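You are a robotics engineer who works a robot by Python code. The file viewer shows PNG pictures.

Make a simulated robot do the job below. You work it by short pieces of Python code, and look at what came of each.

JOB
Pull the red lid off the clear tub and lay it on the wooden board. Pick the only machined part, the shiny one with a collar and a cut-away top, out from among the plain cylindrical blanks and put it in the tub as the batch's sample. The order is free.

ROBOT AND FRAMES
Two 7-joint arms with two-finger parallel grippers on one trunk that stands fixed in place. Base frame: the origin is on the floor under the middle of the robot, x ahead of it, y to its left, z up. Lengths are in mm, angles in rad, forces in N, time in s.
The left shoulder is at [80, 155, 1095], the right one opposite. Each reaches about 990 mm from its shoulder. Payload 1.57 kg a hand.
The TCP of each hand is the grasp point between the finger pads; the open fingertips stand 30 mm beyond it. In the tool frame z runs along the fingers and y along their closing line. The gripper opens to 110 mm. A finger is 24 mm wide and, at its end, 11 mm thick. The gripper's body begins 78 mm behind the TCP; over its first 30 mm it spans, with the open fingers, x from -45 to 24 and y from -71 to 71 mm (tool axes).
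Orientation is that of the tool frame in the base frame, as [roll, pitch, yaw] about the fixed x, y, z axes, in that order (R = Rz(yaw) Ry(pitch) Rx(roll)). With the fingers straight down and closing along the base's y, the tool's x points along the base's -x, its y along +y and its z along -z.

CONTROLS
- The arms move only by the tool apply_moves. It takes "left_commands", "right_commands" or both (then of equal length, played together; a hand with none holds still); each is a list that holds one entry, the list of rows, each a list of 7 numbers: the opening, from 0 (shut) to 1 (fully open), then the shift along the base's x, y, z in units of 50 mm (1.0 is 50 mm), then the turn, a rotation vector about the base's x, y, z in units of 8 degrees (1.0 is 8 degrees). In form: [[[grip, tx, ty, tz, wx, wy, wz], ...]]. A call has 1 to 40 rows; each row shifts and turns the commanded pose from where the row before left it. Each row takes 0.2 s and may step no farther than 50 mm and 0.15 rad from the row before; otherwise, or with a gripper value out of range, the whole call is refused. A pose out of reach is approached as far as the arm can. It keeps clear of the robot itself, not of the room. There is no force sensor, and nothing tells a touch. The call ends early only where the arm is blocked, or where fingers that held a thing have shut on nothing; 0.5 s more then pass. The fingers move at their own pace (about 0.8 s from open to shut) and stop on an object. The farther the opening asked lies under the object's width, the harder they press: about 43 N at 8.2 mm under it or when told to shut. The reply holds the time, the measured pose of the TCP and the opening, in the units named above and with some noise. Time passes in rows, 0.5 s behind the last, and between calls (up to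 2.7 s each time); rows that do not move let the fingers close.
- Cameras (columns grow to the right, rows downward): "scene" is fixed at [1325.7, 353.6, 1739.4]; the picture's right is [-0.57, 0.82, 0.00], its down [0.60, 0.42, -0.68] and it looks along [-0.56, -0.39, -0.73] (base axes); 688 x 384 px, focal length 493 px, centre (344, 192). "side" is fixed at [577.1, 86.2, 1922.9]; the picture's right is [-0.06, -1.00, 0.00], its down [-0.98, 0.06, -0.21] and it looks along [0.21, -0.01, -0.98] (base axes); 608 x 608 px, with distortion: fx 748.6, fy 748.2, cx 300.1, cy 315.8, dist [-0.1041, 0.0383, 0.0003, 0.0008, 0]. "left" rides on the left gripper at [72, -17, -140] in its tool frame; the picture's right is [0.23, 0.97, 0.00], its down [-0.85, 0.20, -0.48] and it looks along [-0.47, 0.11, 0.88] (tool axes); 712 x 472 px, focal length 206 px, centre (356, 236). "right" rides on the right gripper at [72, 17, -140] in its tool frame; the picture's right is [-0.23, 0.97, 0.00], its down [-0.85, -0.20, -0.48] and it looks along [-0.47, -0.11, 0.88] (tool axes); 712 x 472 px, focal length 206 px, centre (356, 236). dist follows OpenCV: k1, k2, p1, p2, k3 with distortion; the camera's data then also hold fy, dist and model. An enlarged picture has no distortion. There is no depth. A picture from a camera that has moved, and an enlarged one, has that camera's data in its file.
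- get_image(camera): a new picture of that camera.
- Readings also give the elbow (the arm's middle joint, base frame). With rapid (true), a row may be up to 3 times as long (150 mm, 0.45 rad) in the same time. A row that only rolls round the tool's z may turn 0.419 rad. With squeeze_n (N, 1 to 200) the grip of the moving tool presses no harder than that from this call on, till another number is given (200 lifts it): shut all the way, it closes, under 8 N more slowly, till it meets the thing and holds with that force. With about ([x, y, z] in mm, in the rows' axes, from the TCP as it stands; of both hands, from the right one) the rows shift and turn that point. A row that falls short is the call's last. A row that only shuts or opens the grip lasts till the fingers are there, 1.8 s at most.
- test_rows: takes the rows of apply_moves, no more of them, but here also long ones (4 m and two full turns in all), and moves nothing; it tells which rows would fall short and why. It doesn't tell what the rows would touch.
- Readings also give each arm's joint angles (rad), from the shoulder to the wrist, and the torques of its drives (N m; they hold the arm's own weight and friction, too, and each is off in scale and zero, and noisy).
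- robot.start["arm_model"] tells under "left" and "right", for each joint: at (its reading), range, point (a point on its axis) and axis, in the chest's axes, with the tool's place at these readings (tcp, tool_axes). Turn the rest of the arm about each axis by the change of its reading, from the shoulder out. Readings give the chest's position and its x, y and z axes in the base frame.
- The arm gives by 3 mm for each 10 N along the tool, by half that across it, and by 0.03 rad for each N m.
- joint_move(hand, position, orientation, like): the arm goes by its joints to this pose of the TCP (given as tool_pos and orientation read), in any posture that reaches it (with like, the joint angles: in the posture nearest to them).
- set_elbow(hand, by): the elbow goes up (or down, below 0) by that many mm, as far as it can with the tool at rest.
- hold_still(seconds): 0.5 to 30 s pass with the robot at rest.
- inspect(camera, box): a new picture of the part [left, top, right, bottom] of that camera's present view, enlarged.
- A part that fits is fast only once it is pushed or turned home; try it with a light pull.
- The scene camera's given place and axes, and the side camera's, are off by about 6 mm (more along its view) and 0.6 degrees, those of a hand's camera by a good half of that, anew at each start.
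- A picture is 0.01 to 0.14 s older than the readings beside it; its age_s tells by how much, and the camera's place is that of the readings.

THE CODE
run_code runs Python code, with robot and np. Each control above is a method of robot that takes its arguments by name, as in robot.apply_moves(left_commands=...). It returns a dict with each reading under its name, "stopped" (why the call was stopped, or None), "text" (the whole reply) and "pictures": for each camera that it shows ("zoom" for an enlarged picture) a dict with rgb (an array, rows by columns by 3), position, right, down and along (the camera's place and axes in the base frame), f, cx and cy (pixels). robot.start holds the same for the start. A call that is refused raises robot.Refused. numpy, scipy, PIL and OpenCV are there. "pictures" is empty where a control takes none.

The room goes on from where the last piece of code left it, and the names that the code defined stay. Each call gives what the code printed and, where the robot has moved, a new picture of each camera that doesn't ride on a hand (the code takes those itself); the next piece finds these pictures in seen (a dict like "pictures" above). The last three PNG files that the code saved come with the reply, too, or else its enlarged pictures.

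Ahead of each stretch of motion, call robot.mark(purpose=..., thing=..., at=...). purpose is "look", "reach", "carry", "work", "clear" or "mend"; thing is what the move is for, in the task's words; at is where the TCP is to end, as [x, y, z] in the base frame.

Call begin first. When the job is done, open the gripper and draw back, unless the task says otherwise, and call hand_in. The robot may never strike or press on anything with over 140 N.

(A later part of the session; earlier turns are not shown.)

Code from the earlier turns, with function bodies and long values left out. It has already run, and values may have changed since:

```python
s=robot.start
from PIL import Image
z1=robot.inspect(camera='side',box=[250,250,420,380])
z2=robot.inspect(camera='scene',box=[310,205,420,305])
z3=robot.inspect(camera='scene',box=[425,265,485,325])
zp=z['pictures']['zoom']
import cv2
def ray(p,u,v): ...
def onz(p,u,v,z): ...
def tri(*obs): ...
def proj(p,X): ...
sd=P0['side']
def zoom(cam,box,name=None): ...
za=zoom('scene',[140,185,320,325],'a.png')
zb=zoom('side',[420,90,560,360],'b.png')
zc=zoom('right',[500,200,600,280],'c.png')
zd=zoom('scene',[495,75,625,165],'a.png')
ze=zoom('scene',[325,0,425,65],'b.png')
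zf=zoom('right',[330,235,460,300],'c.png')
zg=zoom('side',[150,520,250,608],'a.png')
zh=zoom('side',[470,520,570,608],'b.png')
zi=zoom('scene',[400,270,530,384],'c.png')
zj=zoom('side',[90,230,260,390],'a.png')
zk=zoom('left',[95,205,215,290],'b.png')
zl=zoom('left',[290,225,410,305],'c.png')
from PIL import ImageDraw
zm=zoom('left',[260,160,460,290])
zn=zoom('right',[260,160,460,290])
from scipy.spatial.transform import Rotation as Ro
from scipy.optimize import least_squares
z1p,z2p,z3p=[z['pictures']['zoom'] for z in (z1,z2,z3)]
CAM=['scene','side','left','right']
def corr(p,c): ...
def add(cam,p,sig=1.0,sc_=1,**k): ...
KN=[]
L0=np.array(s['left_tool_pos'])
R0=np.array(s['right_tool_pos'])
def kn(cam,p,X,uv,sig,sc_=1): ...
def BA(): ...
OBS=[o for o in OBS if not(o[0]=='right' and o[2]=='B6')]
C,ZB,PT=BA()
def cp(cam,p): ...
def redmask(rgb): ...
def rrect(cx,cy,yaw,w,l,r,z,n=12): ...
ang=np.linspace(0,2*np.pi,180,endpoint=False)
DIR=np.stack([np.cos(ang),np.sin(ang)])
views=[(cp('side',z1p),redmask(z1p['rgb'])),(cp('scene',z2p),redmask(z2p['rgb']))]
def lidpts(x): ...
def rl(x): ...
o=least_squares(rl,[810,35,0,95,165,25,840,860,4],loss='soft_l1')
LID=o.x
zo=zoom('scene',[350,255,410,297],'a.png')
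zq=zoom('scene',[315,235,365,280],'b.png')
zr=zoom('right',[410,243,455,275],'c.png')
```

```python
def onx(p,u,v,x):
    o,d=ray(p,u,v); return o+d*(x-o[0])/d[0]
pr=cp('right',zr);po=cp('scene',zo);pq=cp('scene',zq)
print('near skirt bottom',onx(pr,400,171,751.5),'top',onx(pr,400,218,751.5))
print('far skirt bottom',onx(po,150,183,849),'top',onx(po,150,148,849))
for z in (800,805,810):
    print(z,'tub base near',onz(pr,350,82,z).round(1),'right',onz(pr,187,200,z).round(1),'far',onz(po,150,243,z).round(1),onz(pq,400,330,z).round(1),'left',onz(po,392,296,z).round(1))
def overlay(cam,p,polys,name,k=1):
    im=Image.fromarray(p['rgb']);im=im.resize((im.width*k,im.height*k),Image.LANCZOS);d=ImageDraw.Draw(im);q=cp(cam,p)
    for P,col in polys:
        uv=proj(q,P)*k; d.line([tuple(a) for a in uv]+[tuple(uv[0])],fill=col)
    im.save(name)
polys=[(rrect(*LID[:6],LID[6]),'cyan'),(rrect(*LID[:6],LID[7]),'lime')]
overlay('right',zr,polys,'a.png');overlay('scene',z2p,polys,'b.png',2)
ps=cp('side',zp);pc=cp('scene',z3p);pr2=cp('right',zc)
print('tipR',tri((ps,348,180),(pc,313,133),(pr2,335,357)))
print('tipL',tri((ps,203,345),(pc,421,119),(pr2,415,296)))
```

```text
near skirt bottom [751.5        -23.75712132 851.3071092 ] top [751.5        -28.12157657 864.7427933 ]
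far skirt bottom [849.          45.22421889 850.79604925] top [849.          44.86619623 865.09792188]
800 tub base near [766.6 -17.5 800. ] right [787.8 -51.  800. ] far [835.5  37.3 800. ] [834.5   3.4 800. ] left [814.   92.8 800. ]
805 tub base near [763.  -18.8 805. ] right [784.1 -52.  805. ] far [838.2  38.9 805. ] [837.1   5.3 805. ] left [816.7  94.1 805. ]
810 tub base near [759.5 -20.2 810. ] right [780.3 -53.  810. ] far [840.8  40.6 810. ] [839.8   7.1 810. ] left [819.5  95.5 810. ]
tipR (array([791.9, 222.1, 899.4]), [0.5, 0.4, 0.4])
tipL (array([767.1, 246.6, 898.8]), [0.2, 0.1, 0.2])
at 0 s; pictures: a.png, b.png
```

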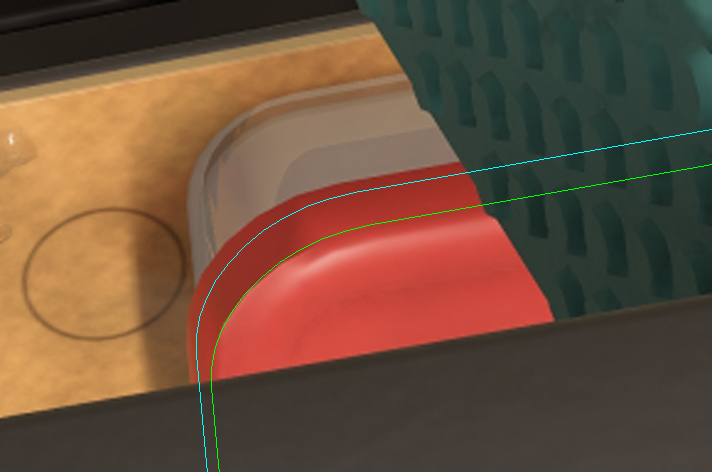

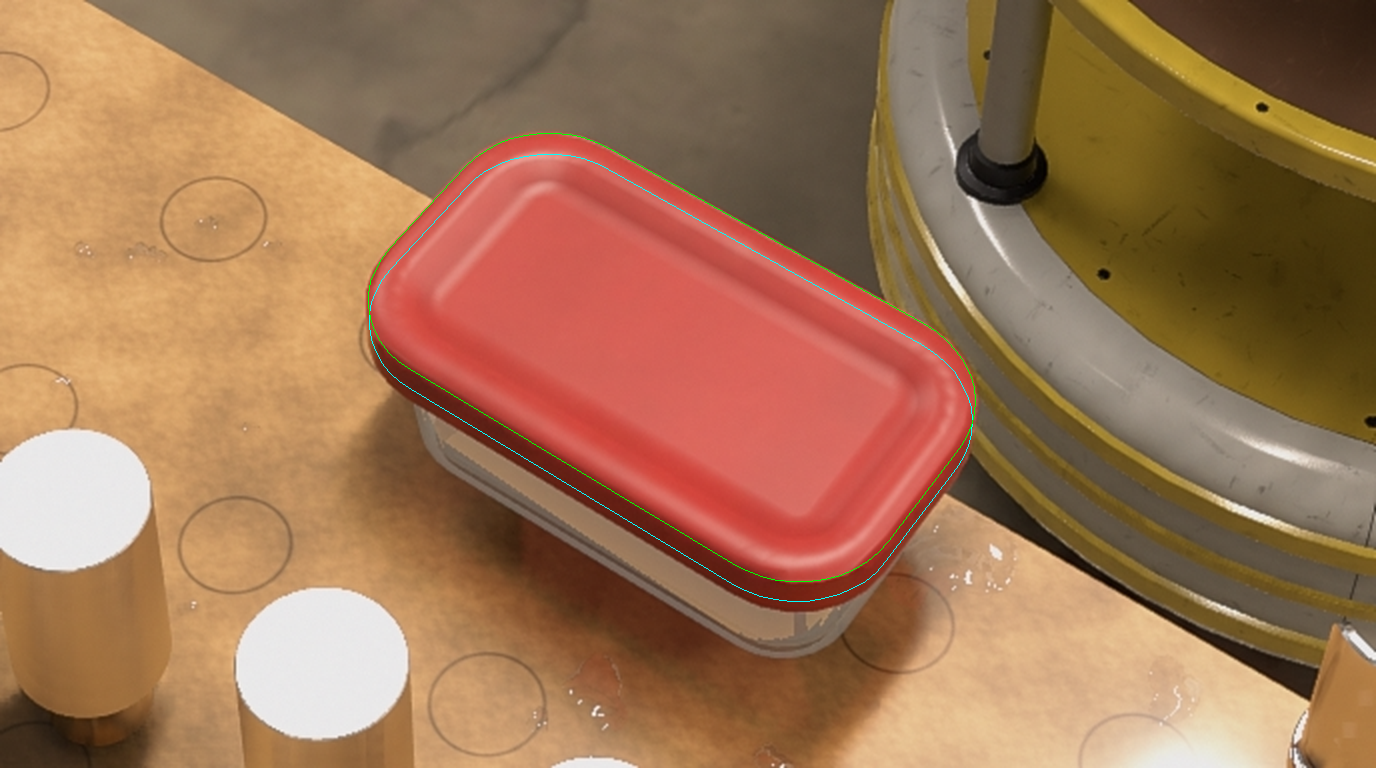

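```python
def circ(cx,cy,r,z,a0=0,a1=2*np.pi):
    a=np.linspace(a0,a1,48);return np.c_[cx+r*np.cos(a),cy+r*np.sin(a),np.full(48,z)]
print('hole',tri((ps,302,301),(pr2,268,257)))
px,py=779.5,234.3
polys=[(circ(px,py,19,900),'lime'),(circ(px,py,22.5,837),'cyan'),(circ(px,py,22.5,830),'blue'),(circ(px,py,14,800),'red')]
overlay('right',zc,polys,'a.png',2);overlay('scene',z3p,polys,'b.png',2);overlay('side',zp,polys,'c.png',1)
```

```text
hole (array([784.9, 239.3, 836.5]), [0.2, 0.2])
at 0 s; pictures: a.png, b.png, c.png
```

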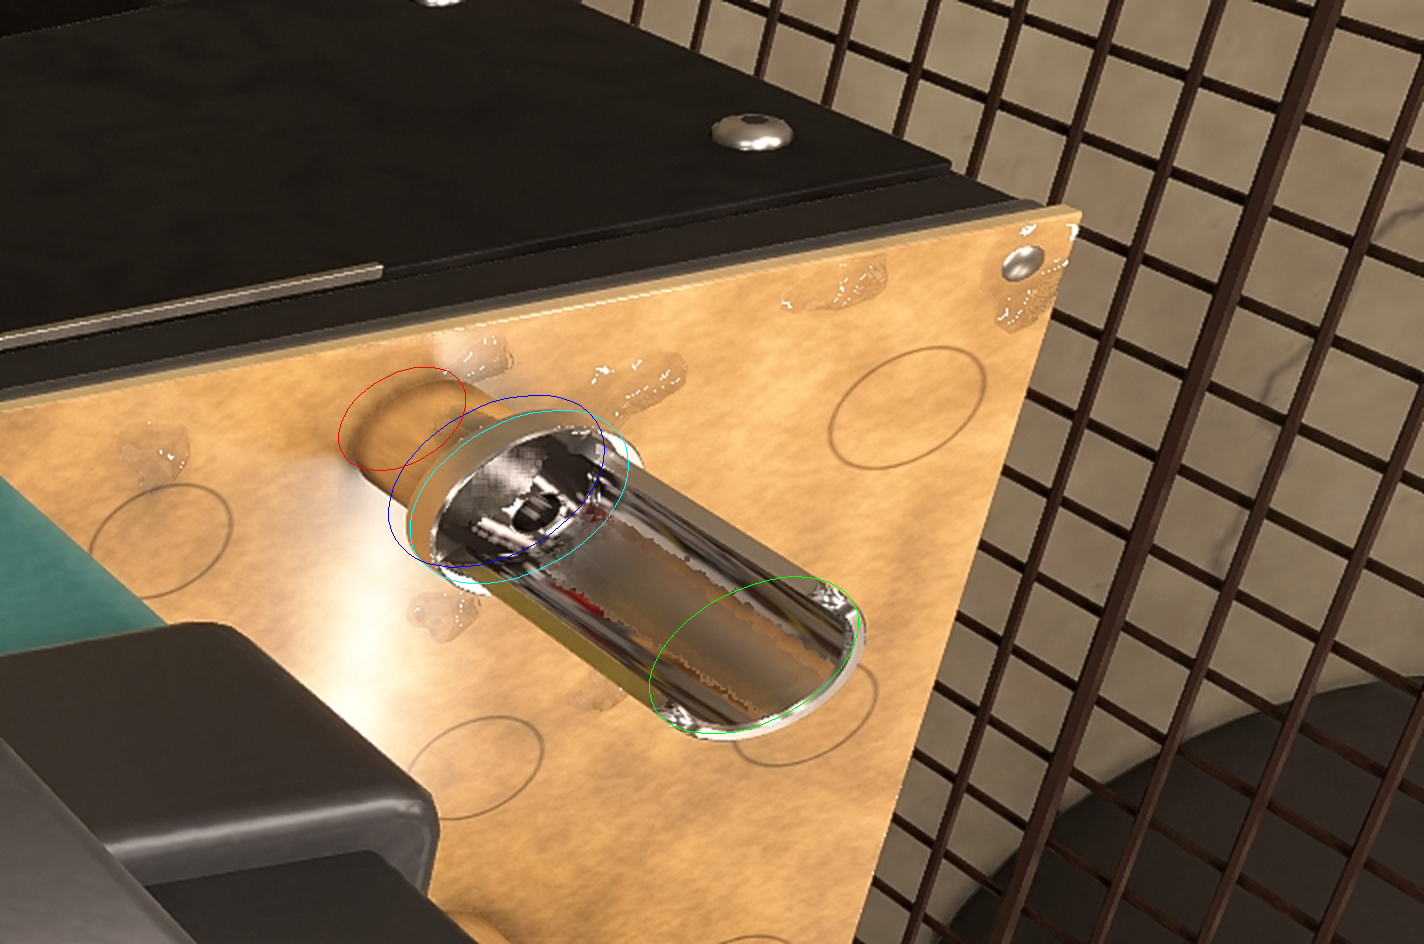

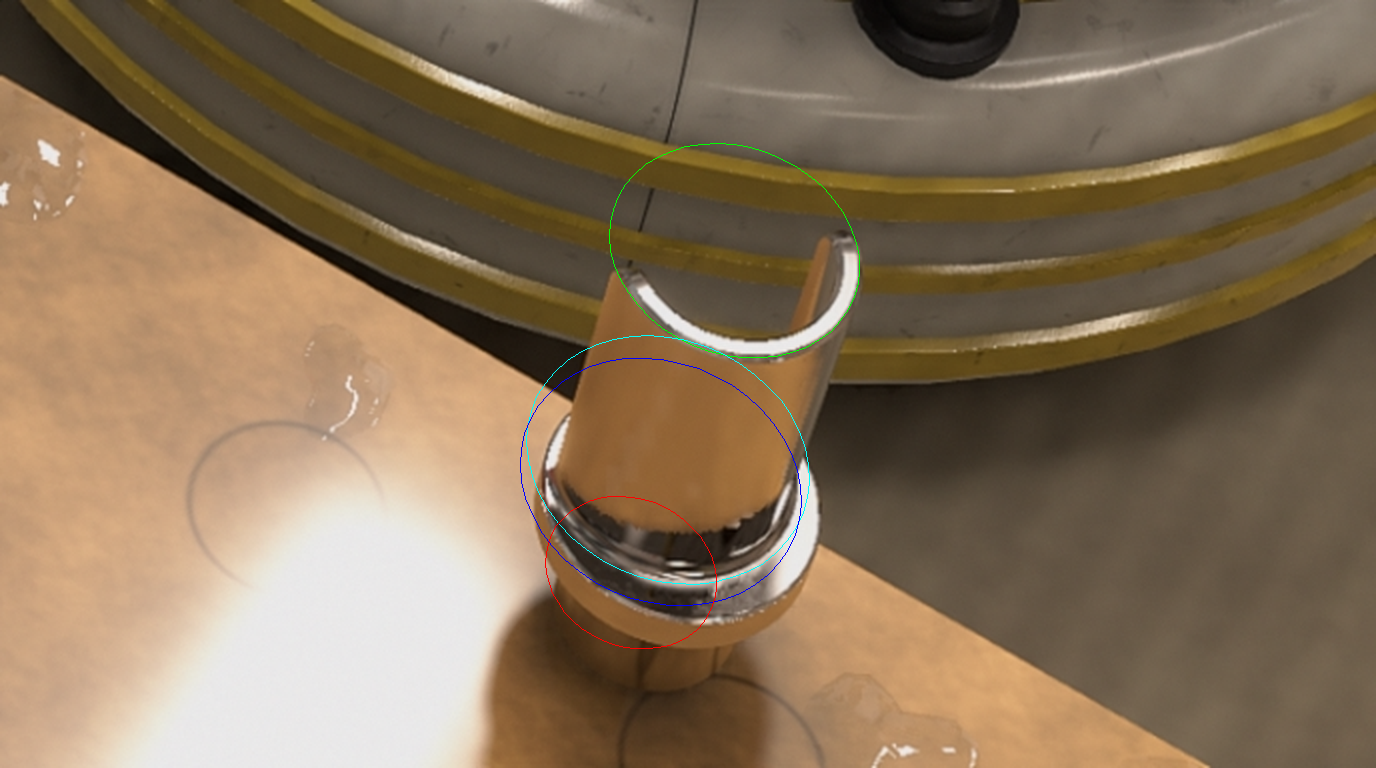

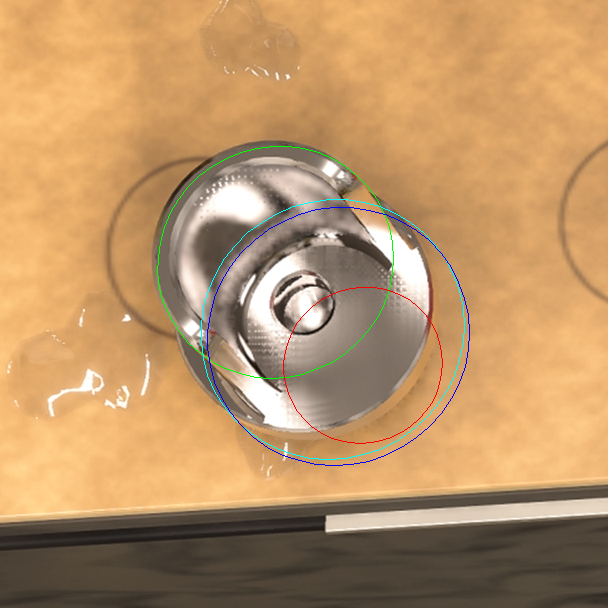

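```python
px,py=784.9,239.3
polys=[(circ(780.2,235,19,900,-np.pi/4,3*np.pi/4),'lime'),(circ(780.2,235,19,838,-np.pi/4,3*np.pi/4),'yellow'),(circ(px,py,22.5,837),'cyan'),(circ(px,py,22.5,829),'blue'),(circ(px,py,15.5,800),'red')]
overlay('right',zc,polys,'a.png',2);overlay('scene',z3p,polys,'b.png',2);overlay('side',zp,polys,'c.png',2)
sdc=cp('side',sd)
print(tri((cp('scene',za),329.5,128),(cp('side',zb),323.5,245)),tri((cp('scene',za),406,177),(cp('side',zb),200,253)),tri((cp('scene',za),492,233),(cp('side',zb),71,261)))
for u,v in [(157,218),(213,215),(269,211),(327,207)]: print(onz(sdc,u,v,900).round())
print('board edge',onz(cp('side',zb),407,563,800),onz(cp('side',zj),38,509,800))
```

```text
(array([ 953.9, -232.2,  901.9]), [0.1, 0.1]) (array([ 953.7, -151.4,  901.9]), [0.3, 0.3]) (array([953.7, -66.7, 900.9]), [0.0, 0.0])
[954. 265. 900.]
[953. 184. 900.]
[954. 103. 900.]
[954.  19. 900.]
board edge [ 756.78061936 -293.55964215  800.        ] [756.64160159 375.19206727 800.        ]
at 0 s; pictures: a.png, b.png, c.png
```

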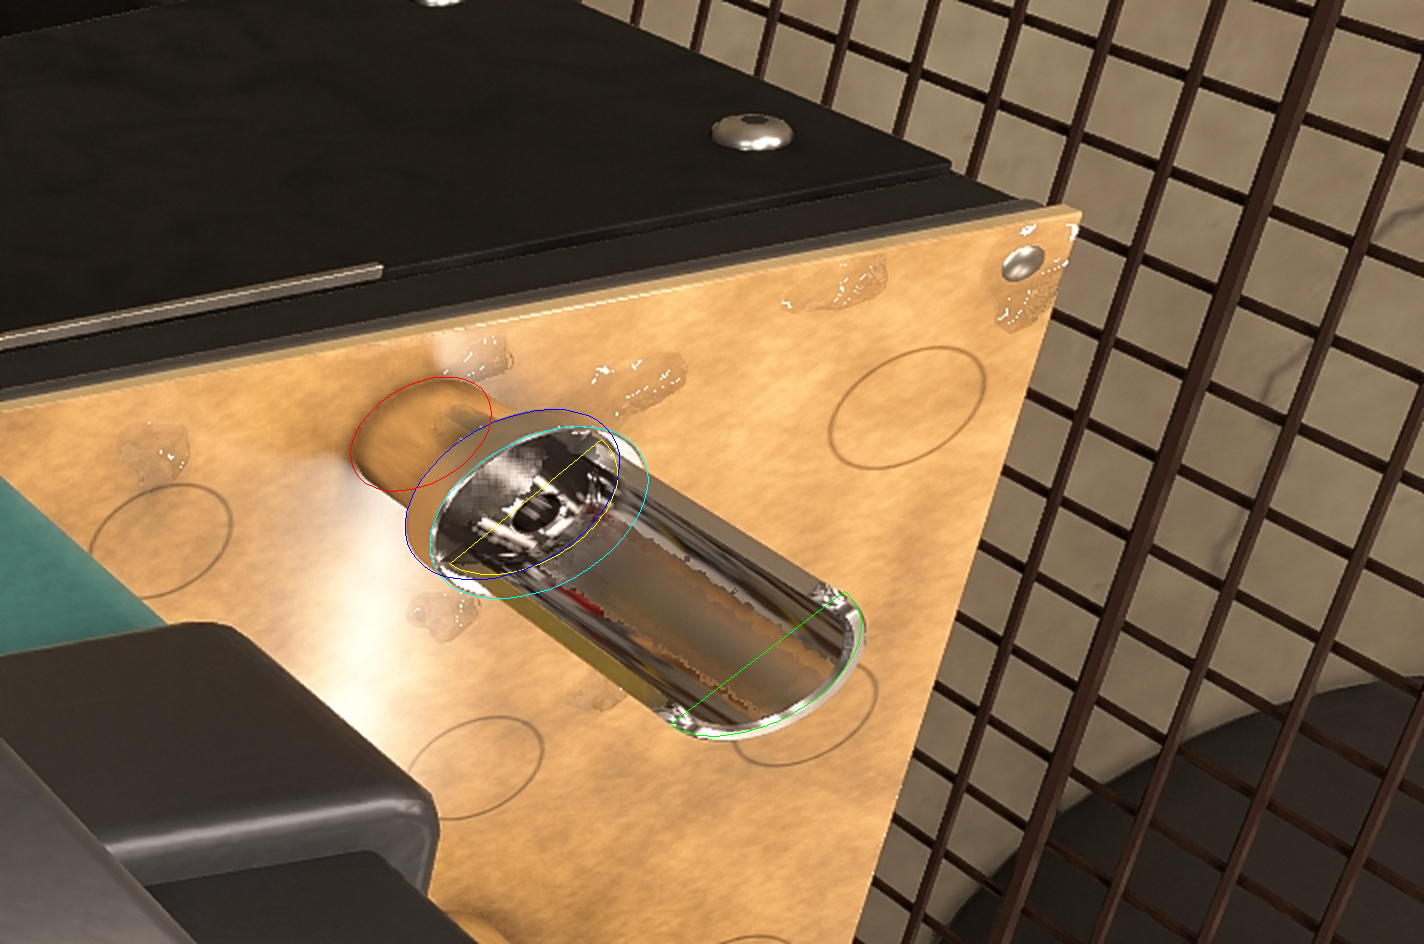

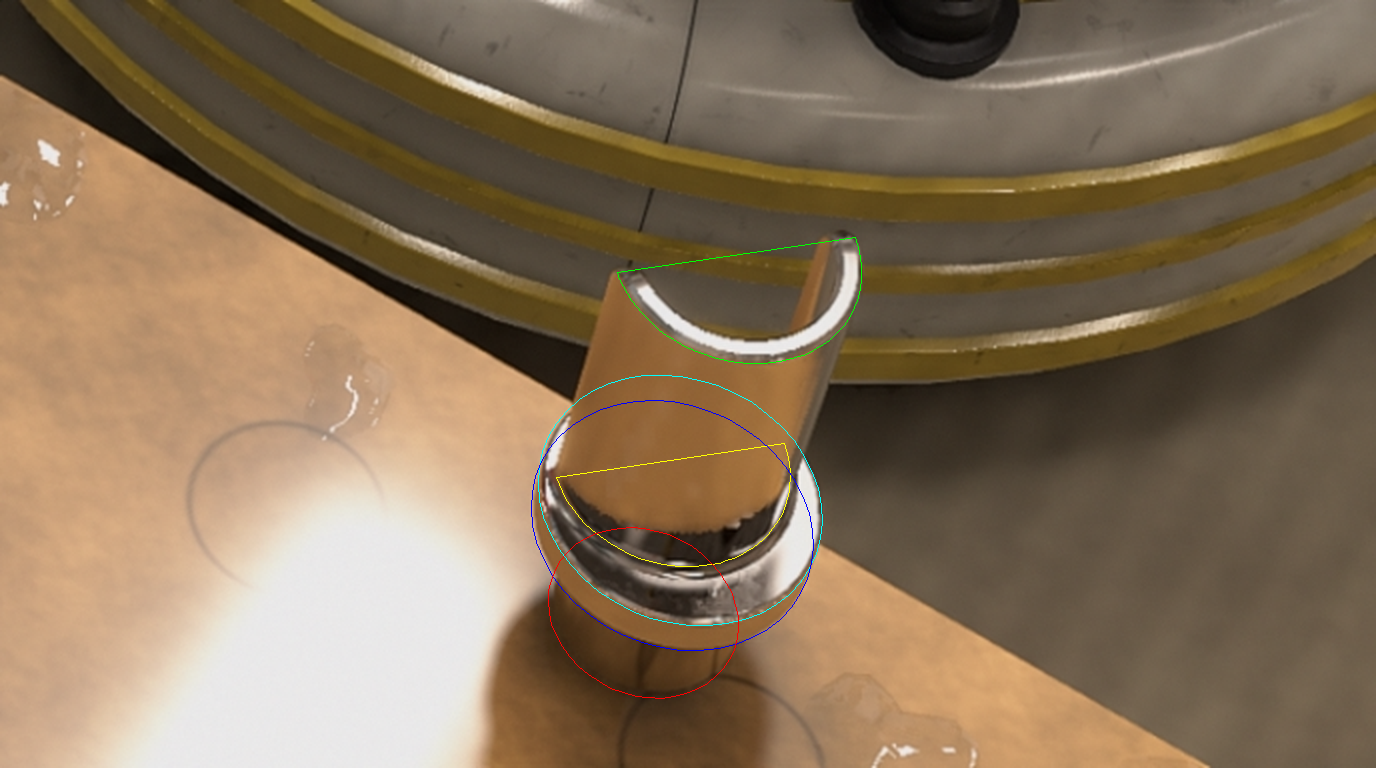

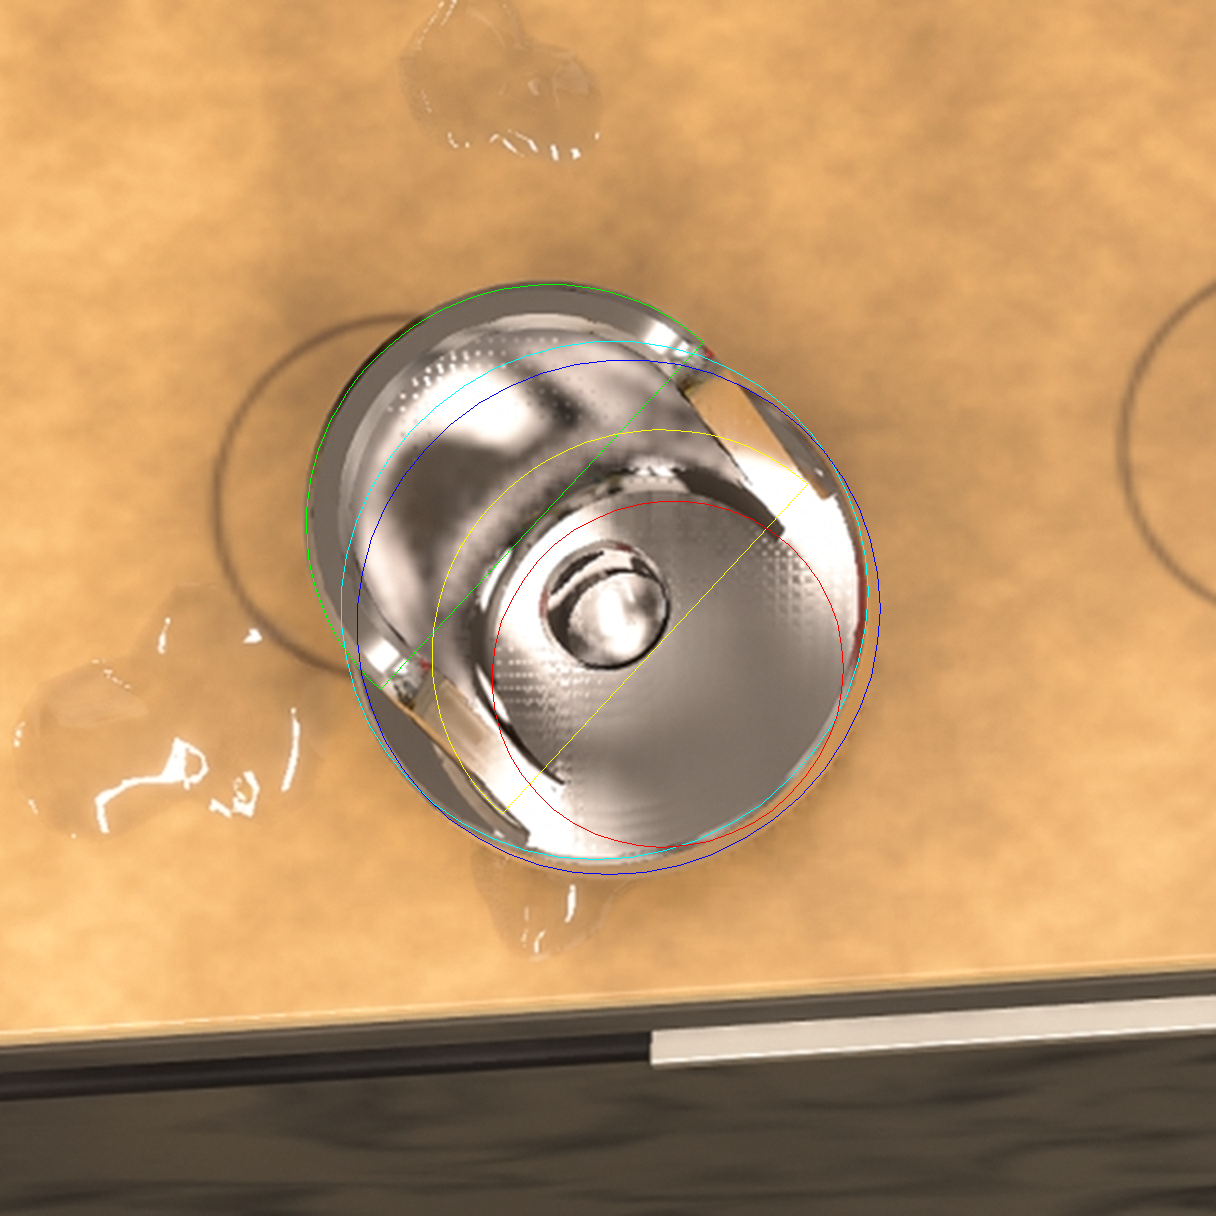

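```python
from scipy.spatial.transform import Slerp
def Rof(o): return Ro.from_euler('xyz',o)
def frame(z,x):
    z=np.array(z,float);z/=np.linalg.norm(z);x=np.array(x,float);x-=z*(x@z);x/=np.linalg.norm(x)
    return Ro.from_matrix(np.stack([x,np.cross(z,x),z],1))
def Rz(d): return Ro.from_euler('z',d,degrees=True)
rad=np.radians
def Rright(al,de): return Rz(-de)*frame([0,np.cos(rad(al)),-np.sin(rad(al))],[0,0,1])
def Rleft(be,psi): return Rz(psi)*frame([0,-np.sin(rad(be)),-np.cos(rad(be))],[0,-1,0])
def bez(P,t):
    P=[np.array(p,float) for p in P]
    while len(P)>1: P=[a+(b-a)*t for a,b in zip(P,P[1:])]
    return P[0]
def ease(t): t=np.clip(t,0,1);return t*t*(3-2*t)
def path(P,Ra,Rb,n,g,r0=0,r1=1):
    sl=Slerp([0,1],Ro.concatenate([Ra,Rb]));out=[]
    for i in range(1,n+1):
        t=i/n;gg=g if np.isscalar(g) else g[0]+(g[1]-g[0])*float(ease((t-r0)/(r1-r0)))
        out.append((bez(P,ease(t)),sl(float(ease((t-r0)/(r1-r0)))),gg))
    return out
def rows(st,poses):
    p,R=st[:2];out=[]
    for q,S,g in poses:
        out.append([float(g)]+list((q-p)/50)+list(np.degrees((S*R.inv()).as_rotvec())/8));p,R=q,S
    return [[[float(v) for v in r] for r in out]]
def lim(r):
    a=np.array(r[0]);return round(np.linalg.norm(a[:,1:4],axis=1).max()*50,1),round(rad(np.linalg.norm(a[:,4:],axis=1).max()*8),3)
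CMD={h:(np.array(s[h+'_tool_pos']),Rof(s[h+'_orientation']),1.0) for h in('left','right')}
RR=Rright(20,5);zt=RR.apply([0,0,1]);print(zt,RR.apply([1,0,0]))
RG=np.array([800.0,-33,826.5]);RP=RG-70*zt+[0,0,8]
RL=Rleft(35,0);LH=np.array([798,22,935.])
pr_=path([CMD['right'][0],[680,-190,1080],RP-50*zt+[0,0,50],RP],CMD['right'][1],RR,24,1,0,.9)
pl_=path([CMD['left'][0],[680,170,1080],LH+[0,25,60],LH],CMD['left'][1],RL,24,1,0,.9)
rr=rows(CMD['right'],pr_+path([RP,RG],RR,RR,5,1));ll=rows(CMD['left'],pl_+path([LH,[800,6,883]],RL,RL,5,1))
print(lim(rr),lim(ll))
t=robot.test_rows(left_commands=ll,right_commands=rr);print(t)
```

```text
[ 0.08189961  0.93611681 -0.34202014] [0.02980902 0.34071865 0.93969262]
(np.float64(32.1), np.float64(0.137)) (np.float64(31.0), np.float64(0.115))
{'stopped': None, 'text': 'every row is in reach', 'every row is in reach': '', 'pictures': {}}
at 0 s; pictures: scene, side
```

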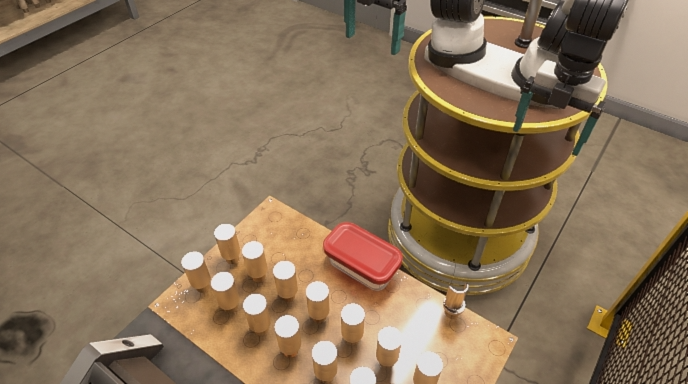

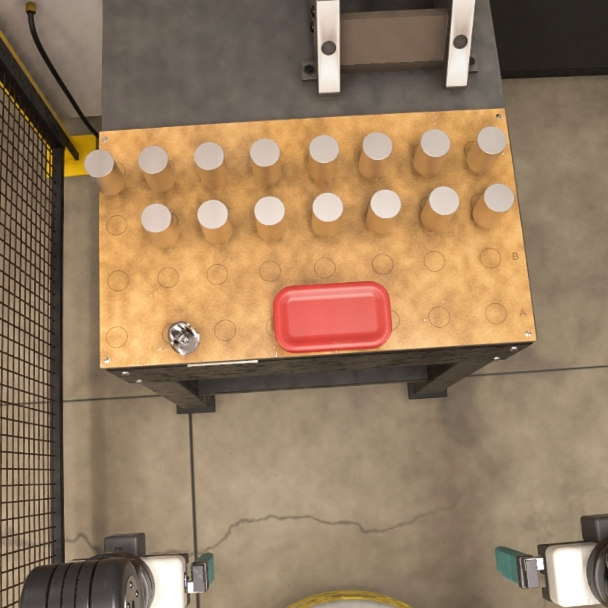

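```python
def Rpart(g): return frame([np.sin(rad(g)),0,-np.cos(rad(g))],[-1,0,0])
seq=[(LH,RL,1),(np.array([800,6,883.]),RL,1),(np.array([800,6,930.]),RL,1),(np.array([836,-183,900.]),Rleft(35,25),1),(np.array([836,-183,832.]),Rleft(35,25),1),(np.array([810,-130,960.]),Rleft(30,25),1)]
print(robot.test_rows(left_commands=rows(CMD['left'],seq))['text'])
for nm,Rp in (('cam back',Rpart(10)),('cam front',frame([np.sin(rad(10)),0,-np.cos(rad(10))],[1,0,0]))):
    sq=seq+[(np.array([783,239,960.]),Rp,1),(np.array([783,239,852.]),Rp,1),(np.array([783,239,945.]),Rp,1),(np.array([797,21,945.]),Rp,1),(np.array([797,21,857.]),Rp,1)]
    print(nm,robot.test_rows(left_commands=rows(CMD['left'],sq))['text'])
for de in (2,3,4):
    print(de,robot.test_rows(right_commands=rows(CMD['right'],[(RP,Rright(20,de),1),(RG,Rright(20,de),1)]))['text'])
```

```text
every row is in reach
cam back every row is in reach
cam front every row is in reach
2 every row is in reach
3 every row is in reach
4 every row is in reach
at 0 s; pictures: scene, side
```

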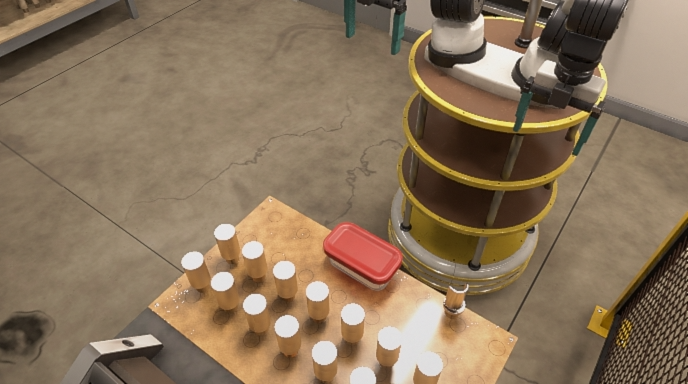

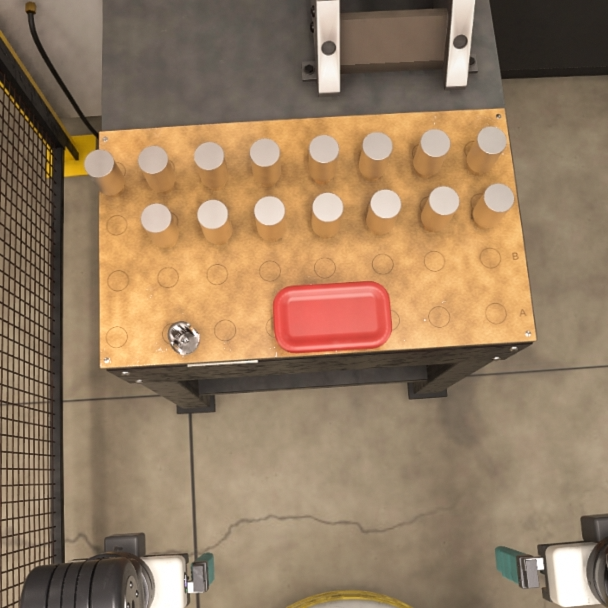

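```python
def show(r):
    print('t',r.get('time_s'),'stopped',r['stopped'])
    for h in('left','right'):
        e=np.degrees((Rof(r[h+'_orientation'])*CMD[h][1].inv()).as_rotvec())
        print(h,r[h+'_tool_pos'],'cmd',CMD[h][0].round(1),'rot err',e.round(2),'open',r[h+'_opening'],'\n   q',r[h+'_joint angles'],'\n   tau',r[h+'_joint torques'],'elbow',r[h+'_elbow'])
def go(left=None,right=None,**k):
    a={}
    if left: a['left_commands']=rows(CMD['left'],left)
    if right: a['right_commands']=rows(CMD['right'],right)
    r=robot.apply_moves(**a,**k)
    if left: CMD['left']=left[-1]
    if right: CMD['right']=right[-1]
    show(r);return r
def pic(cam,name=None):
    p=robot.get_image(camera=cam)['pictures'][cam]
    if name: Image.fromarray(p['rgb']).save(name)
    return p
RR=Rright(20,3.5);zt=RR.apply([0,0,1]);RP=RG-70*zt+[0,0,8]
pr_=path([CMD['right'][0],[680,-190,1080],RP-50*zt+[0,0,50],RP],CMD['right'][1],RR,24,1,0,.9)
pl_=path([CMD['left'][0],[680,170,1080],LH+[0,25,60],LH],CMD['left'][1],RL,24,1,0,.9)
t=robot.test_rows(left_commands=rows(CMD['left'],pl_),right_commands=rows(CMD['right'],pr_))['text'];print(t)
if t.startswith('every'):
    robot.mark(purpose='reach',thing='clear tub (right hand) and its red lid (left hand)',at=[float(v) for v in RP])
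    r=go(pl_,pr_)
    hl=pic('left','a.png');hr=pic('right','b.png')
```

```text
every row is in reach
t 5.8 stopped None
left [796.9, 21.9, 935.2] cmd [798.  22. 935.] rot err [-0.18 -0.03 -0.28] open 110.2 
   q [-0.012, 1.143, -0.033, 0.782, 0.51, 1.258, 1.393] 
   tau [-4.36, -27.55, 1.79, -8.2, 0.84, 0.12, 0.05] elbow [453.1, 171.6, 1222.1]
right [795.9, -99.7, 857.9] cmd [796.  -98.7 858.4] rot err [-0.16 -0.02  0.22] open 110.1 
   q [0.307, 1.499, 0.155, 0.508, 0.869, 1.492, 1.105] 
   tau [-3.67, -29.63, 2.46, -7.49, 1.23, 0.61, 0.09] elbow [456.0, -267.4, 1066.7]
at 6 s; pictures: scene, side, a.png, b.png
```

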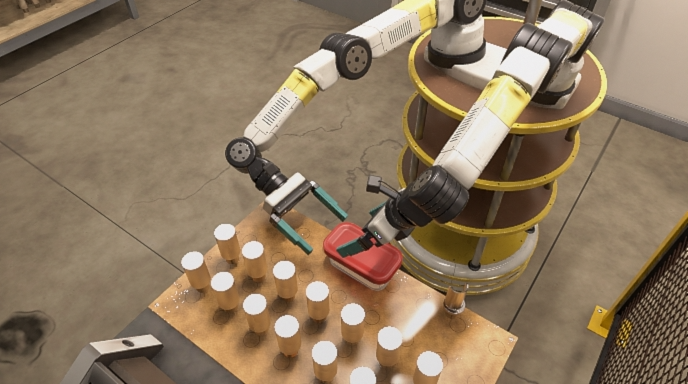

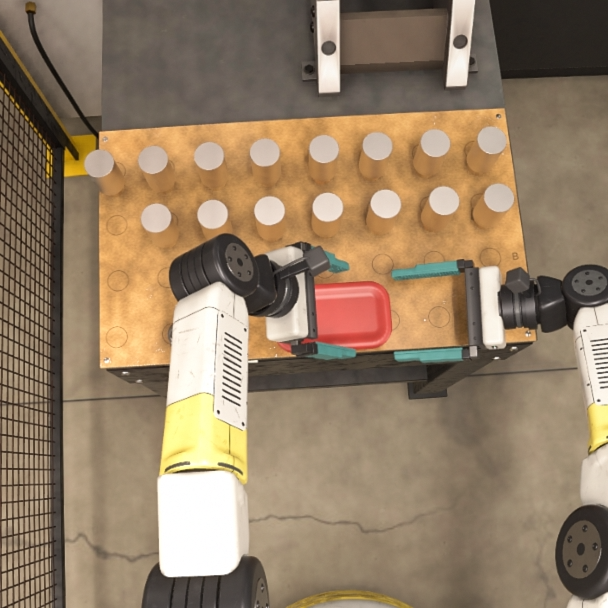

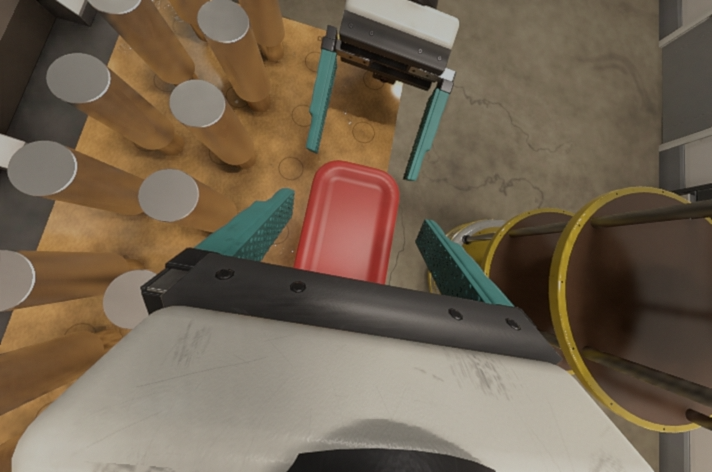

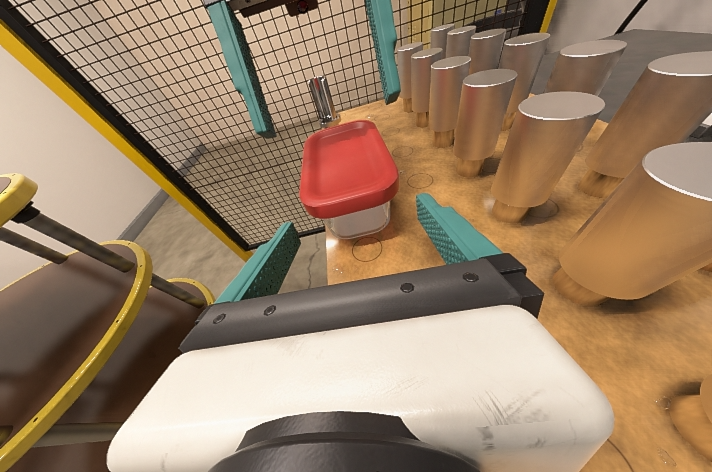

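```python
def fingers(p,R,op=112):
    out=[]
    for sg in(1,-1):
        out.append((np.array(p)+R.apply([[12,sg*op/2,30],[-12,sg*op/2,30],[-12,sg*op/2,-60],[12,sg*op/2,-60]]),'yellow'))
    return out
def meas(r,h): return np.array(r[h+'_tool_pos']),Rof(r[h+'_orientation'])
polys=[(rrect(*LID[:6],851),'cyan'),(rrect(*LID[:6],865),'lime'),(rrect(800.5,21,0,70,144,18,800),'blue')]+fingers(*meas(r,'left'))+fingers(*meas(r,'right'))
q1=zoom('right',[240,90,450,260]);q2=zoom('left',[260,120,460,290]);q3=zoom('scene',[250,160,420,300])
overlay('right',q1,polys,'a.png',2);overlay('left',q2,polys,'b.png',2);overlay('scene',q3,polys,'c.png',2)
```

```text
at 6 s; pictures: a.png, b.png, c.png
```

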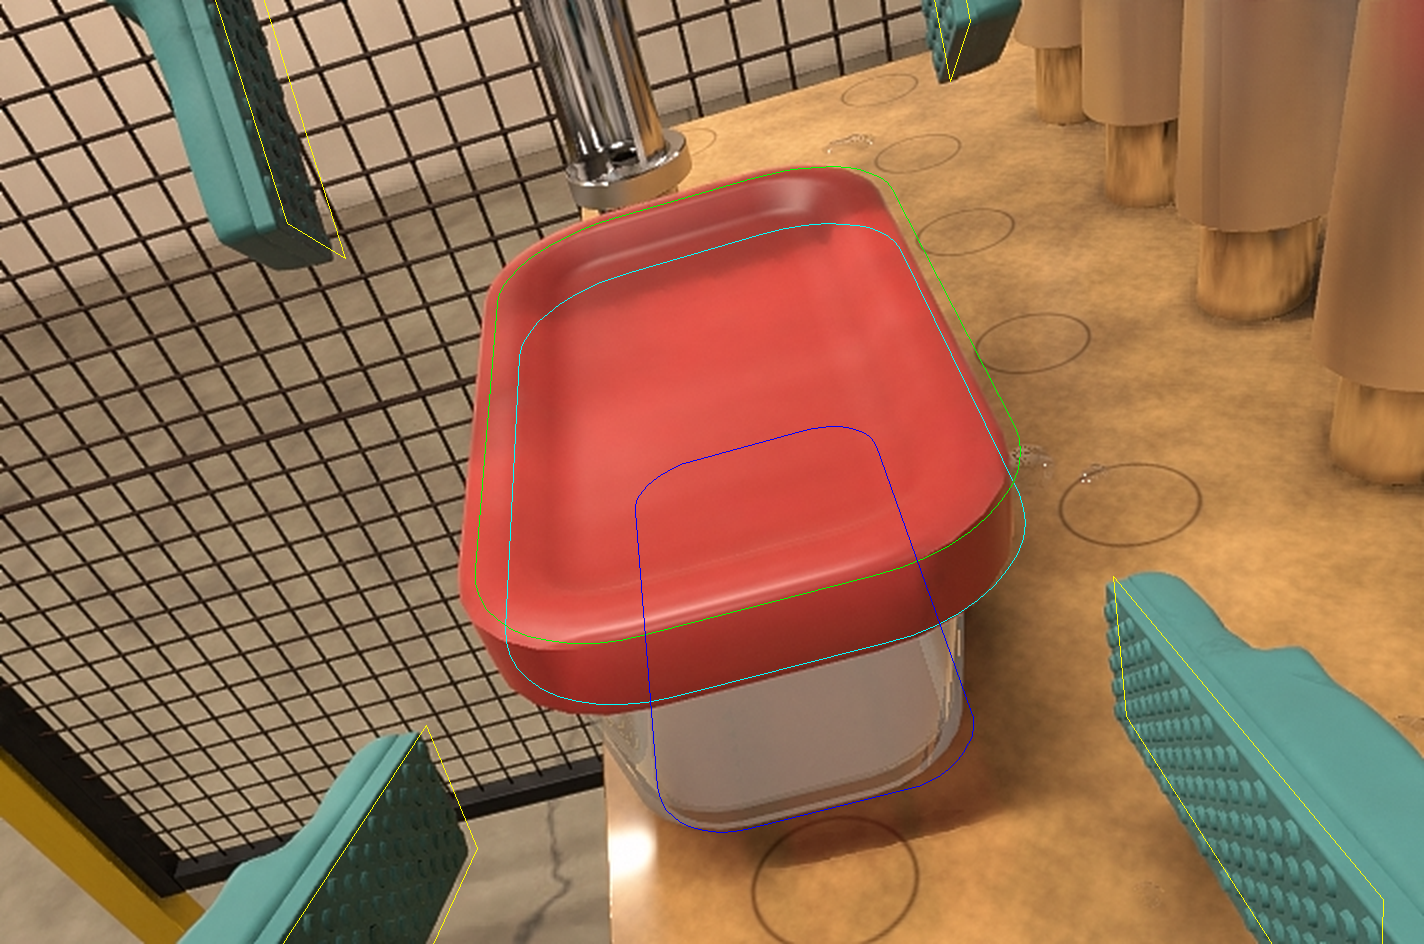

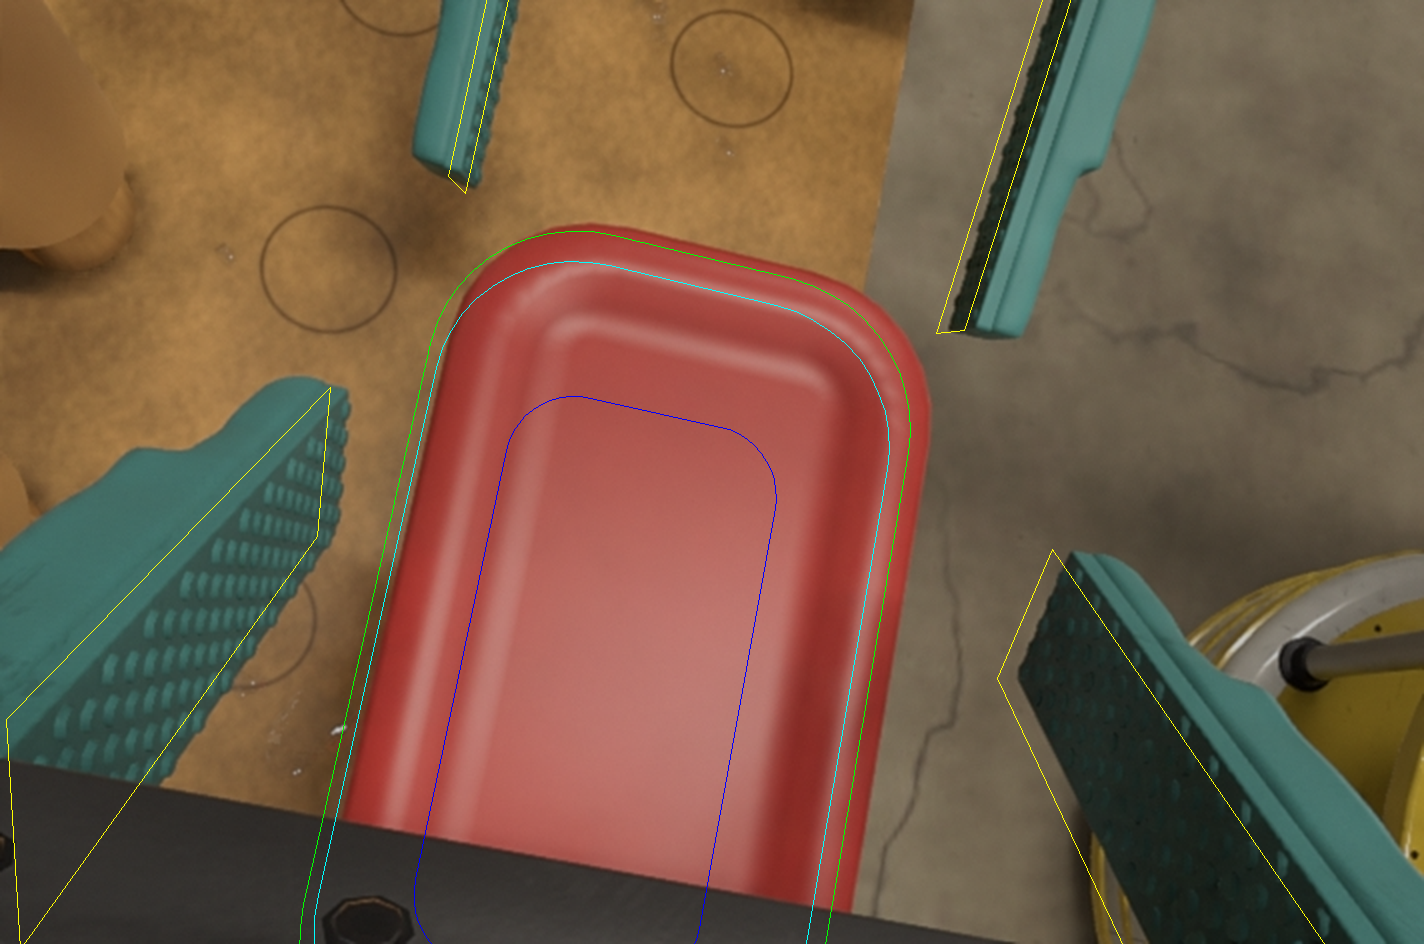

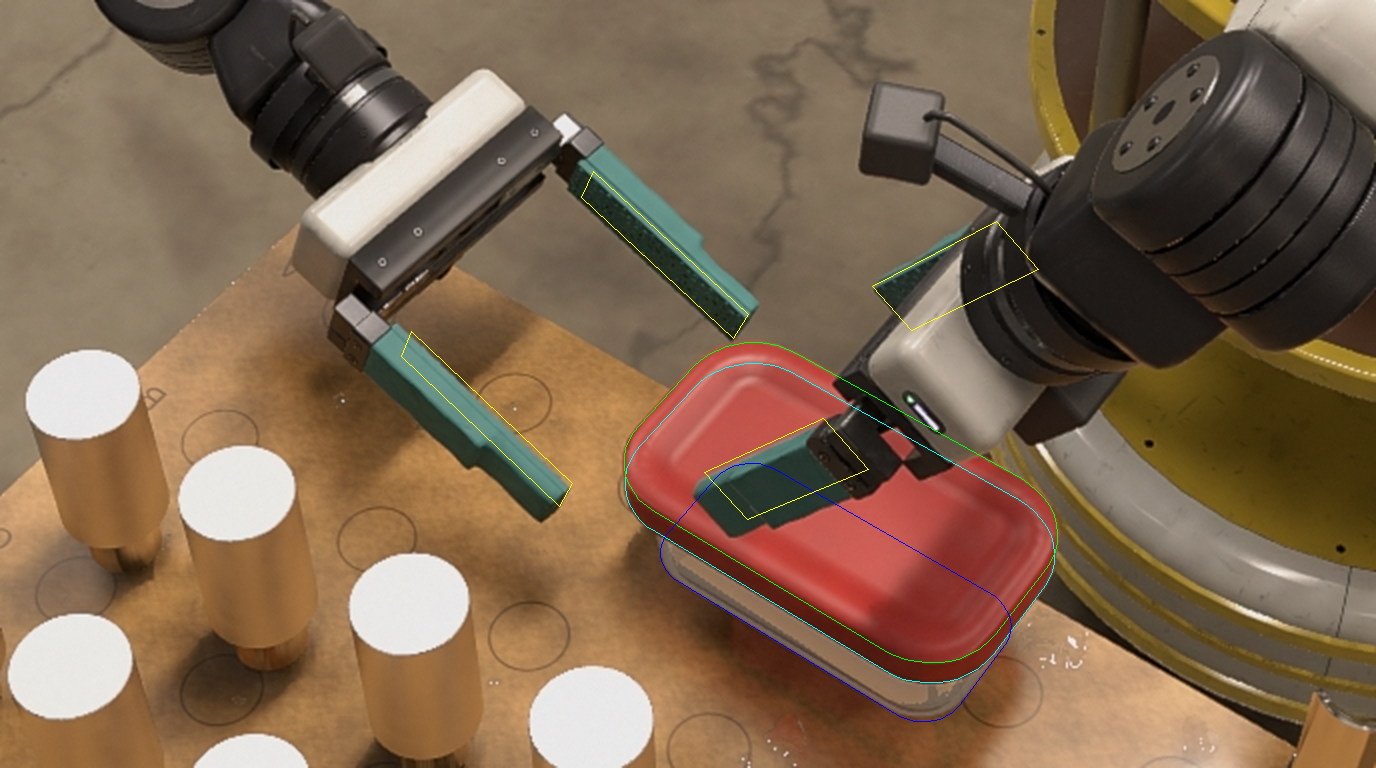

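```python
RG=np.array([799.5,-33,826.5]);LG=np.array([800.0,6,882.5])
robot.mark(purpose='reach',thing='clear tub (right hand) and its red lid (left hand)',at=[float(v) for v in RG])
pr_=path([RP,RG-30*zt,RG],RR,RR,9,1)
pl_=path([LH,LG+[0,0,25],LG],RL,RL,9,1)
r=go(pl_,pr_)
if r['stopped'] is None:
    r=go(right=[(RG,RR,0.0)],squeeze_n=40)
polys=[(rrect(*LID[:6],851),'cyan'),(rrect(*LID[:6],865),'lime'),(rrect(800.5,21,0,70,144,18,800),'blue')]+fingers(*meas(r,'left'))+fingers(*meas(r,'right'))
q1=zoom('right',[210,80,490,290]);q2=zoom('left',[240,120,480,300]);q3=zoom('scene',[280,180,420,300])
overlay('right',q1,polys,'a.png',2);overlay('left',q2,polys,'b.png',2);overlay('scene',q3,polys,'c.png',2)
```

```text
t 8.2 stopped None
left [800.2, 5.9, 880.8] cmd [800.    6.  882.5] rot err [-0.18 -0.03 -0.39] open 110.2 
   q [-0.019, 1.225, -0.026, 0.77, 0.517, 1.189, 1.368] 
   tau [-4.44, -28.79, 1.9, -7.61, 0.78, 0.12, 0.06] elbow [461.7, 163.8, 1191.4]
right [800.1, -32.9, 826.3] cmd [799.5 -33.  826.5] rot err [-0.16 -0.02  0.22] open 110.1 
   q [0.232, 1.545, 0.178, 0.536, 0.883, 1.384, 1.084] 
   tau [-3.97, -30.18, 2.79, -7.53, 1.16, 0.69, 0.12] elbow [463.3, -233.7, 1052.9]
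t 10.3 stopped None
left [800.2, 5.8, 880.9] cmd [800.    6.  882.5] rot err [-0.18 -0.03 -0.39] open 110.2 
   q [-0.019, 1.225, -0.026, 0.77, 0.517, 1.189, 1.37] 
   tau [-4.42, -28.44, 1.7, -8.07, 0.79, 0.15, 0.07] elbow [461.7, 163.8, 1191.4]
right [798.9, -33.2, 826.2] cmd [799.5 -33.  826.5] rot err [-0.31  0.29 -0.23] open 78.2 
   q [0.239, 1.515, 0.182, 0.6, 0.887, 1.356, 1.063] 
   tau [-3.83, -30.93, 3.9, -7.46, 1.38, 0.8, 0.1] elbow [463.0, -237.3, 1066.3]
at 10 s; pictures: scene, side, a.png, b.png, c.png
```

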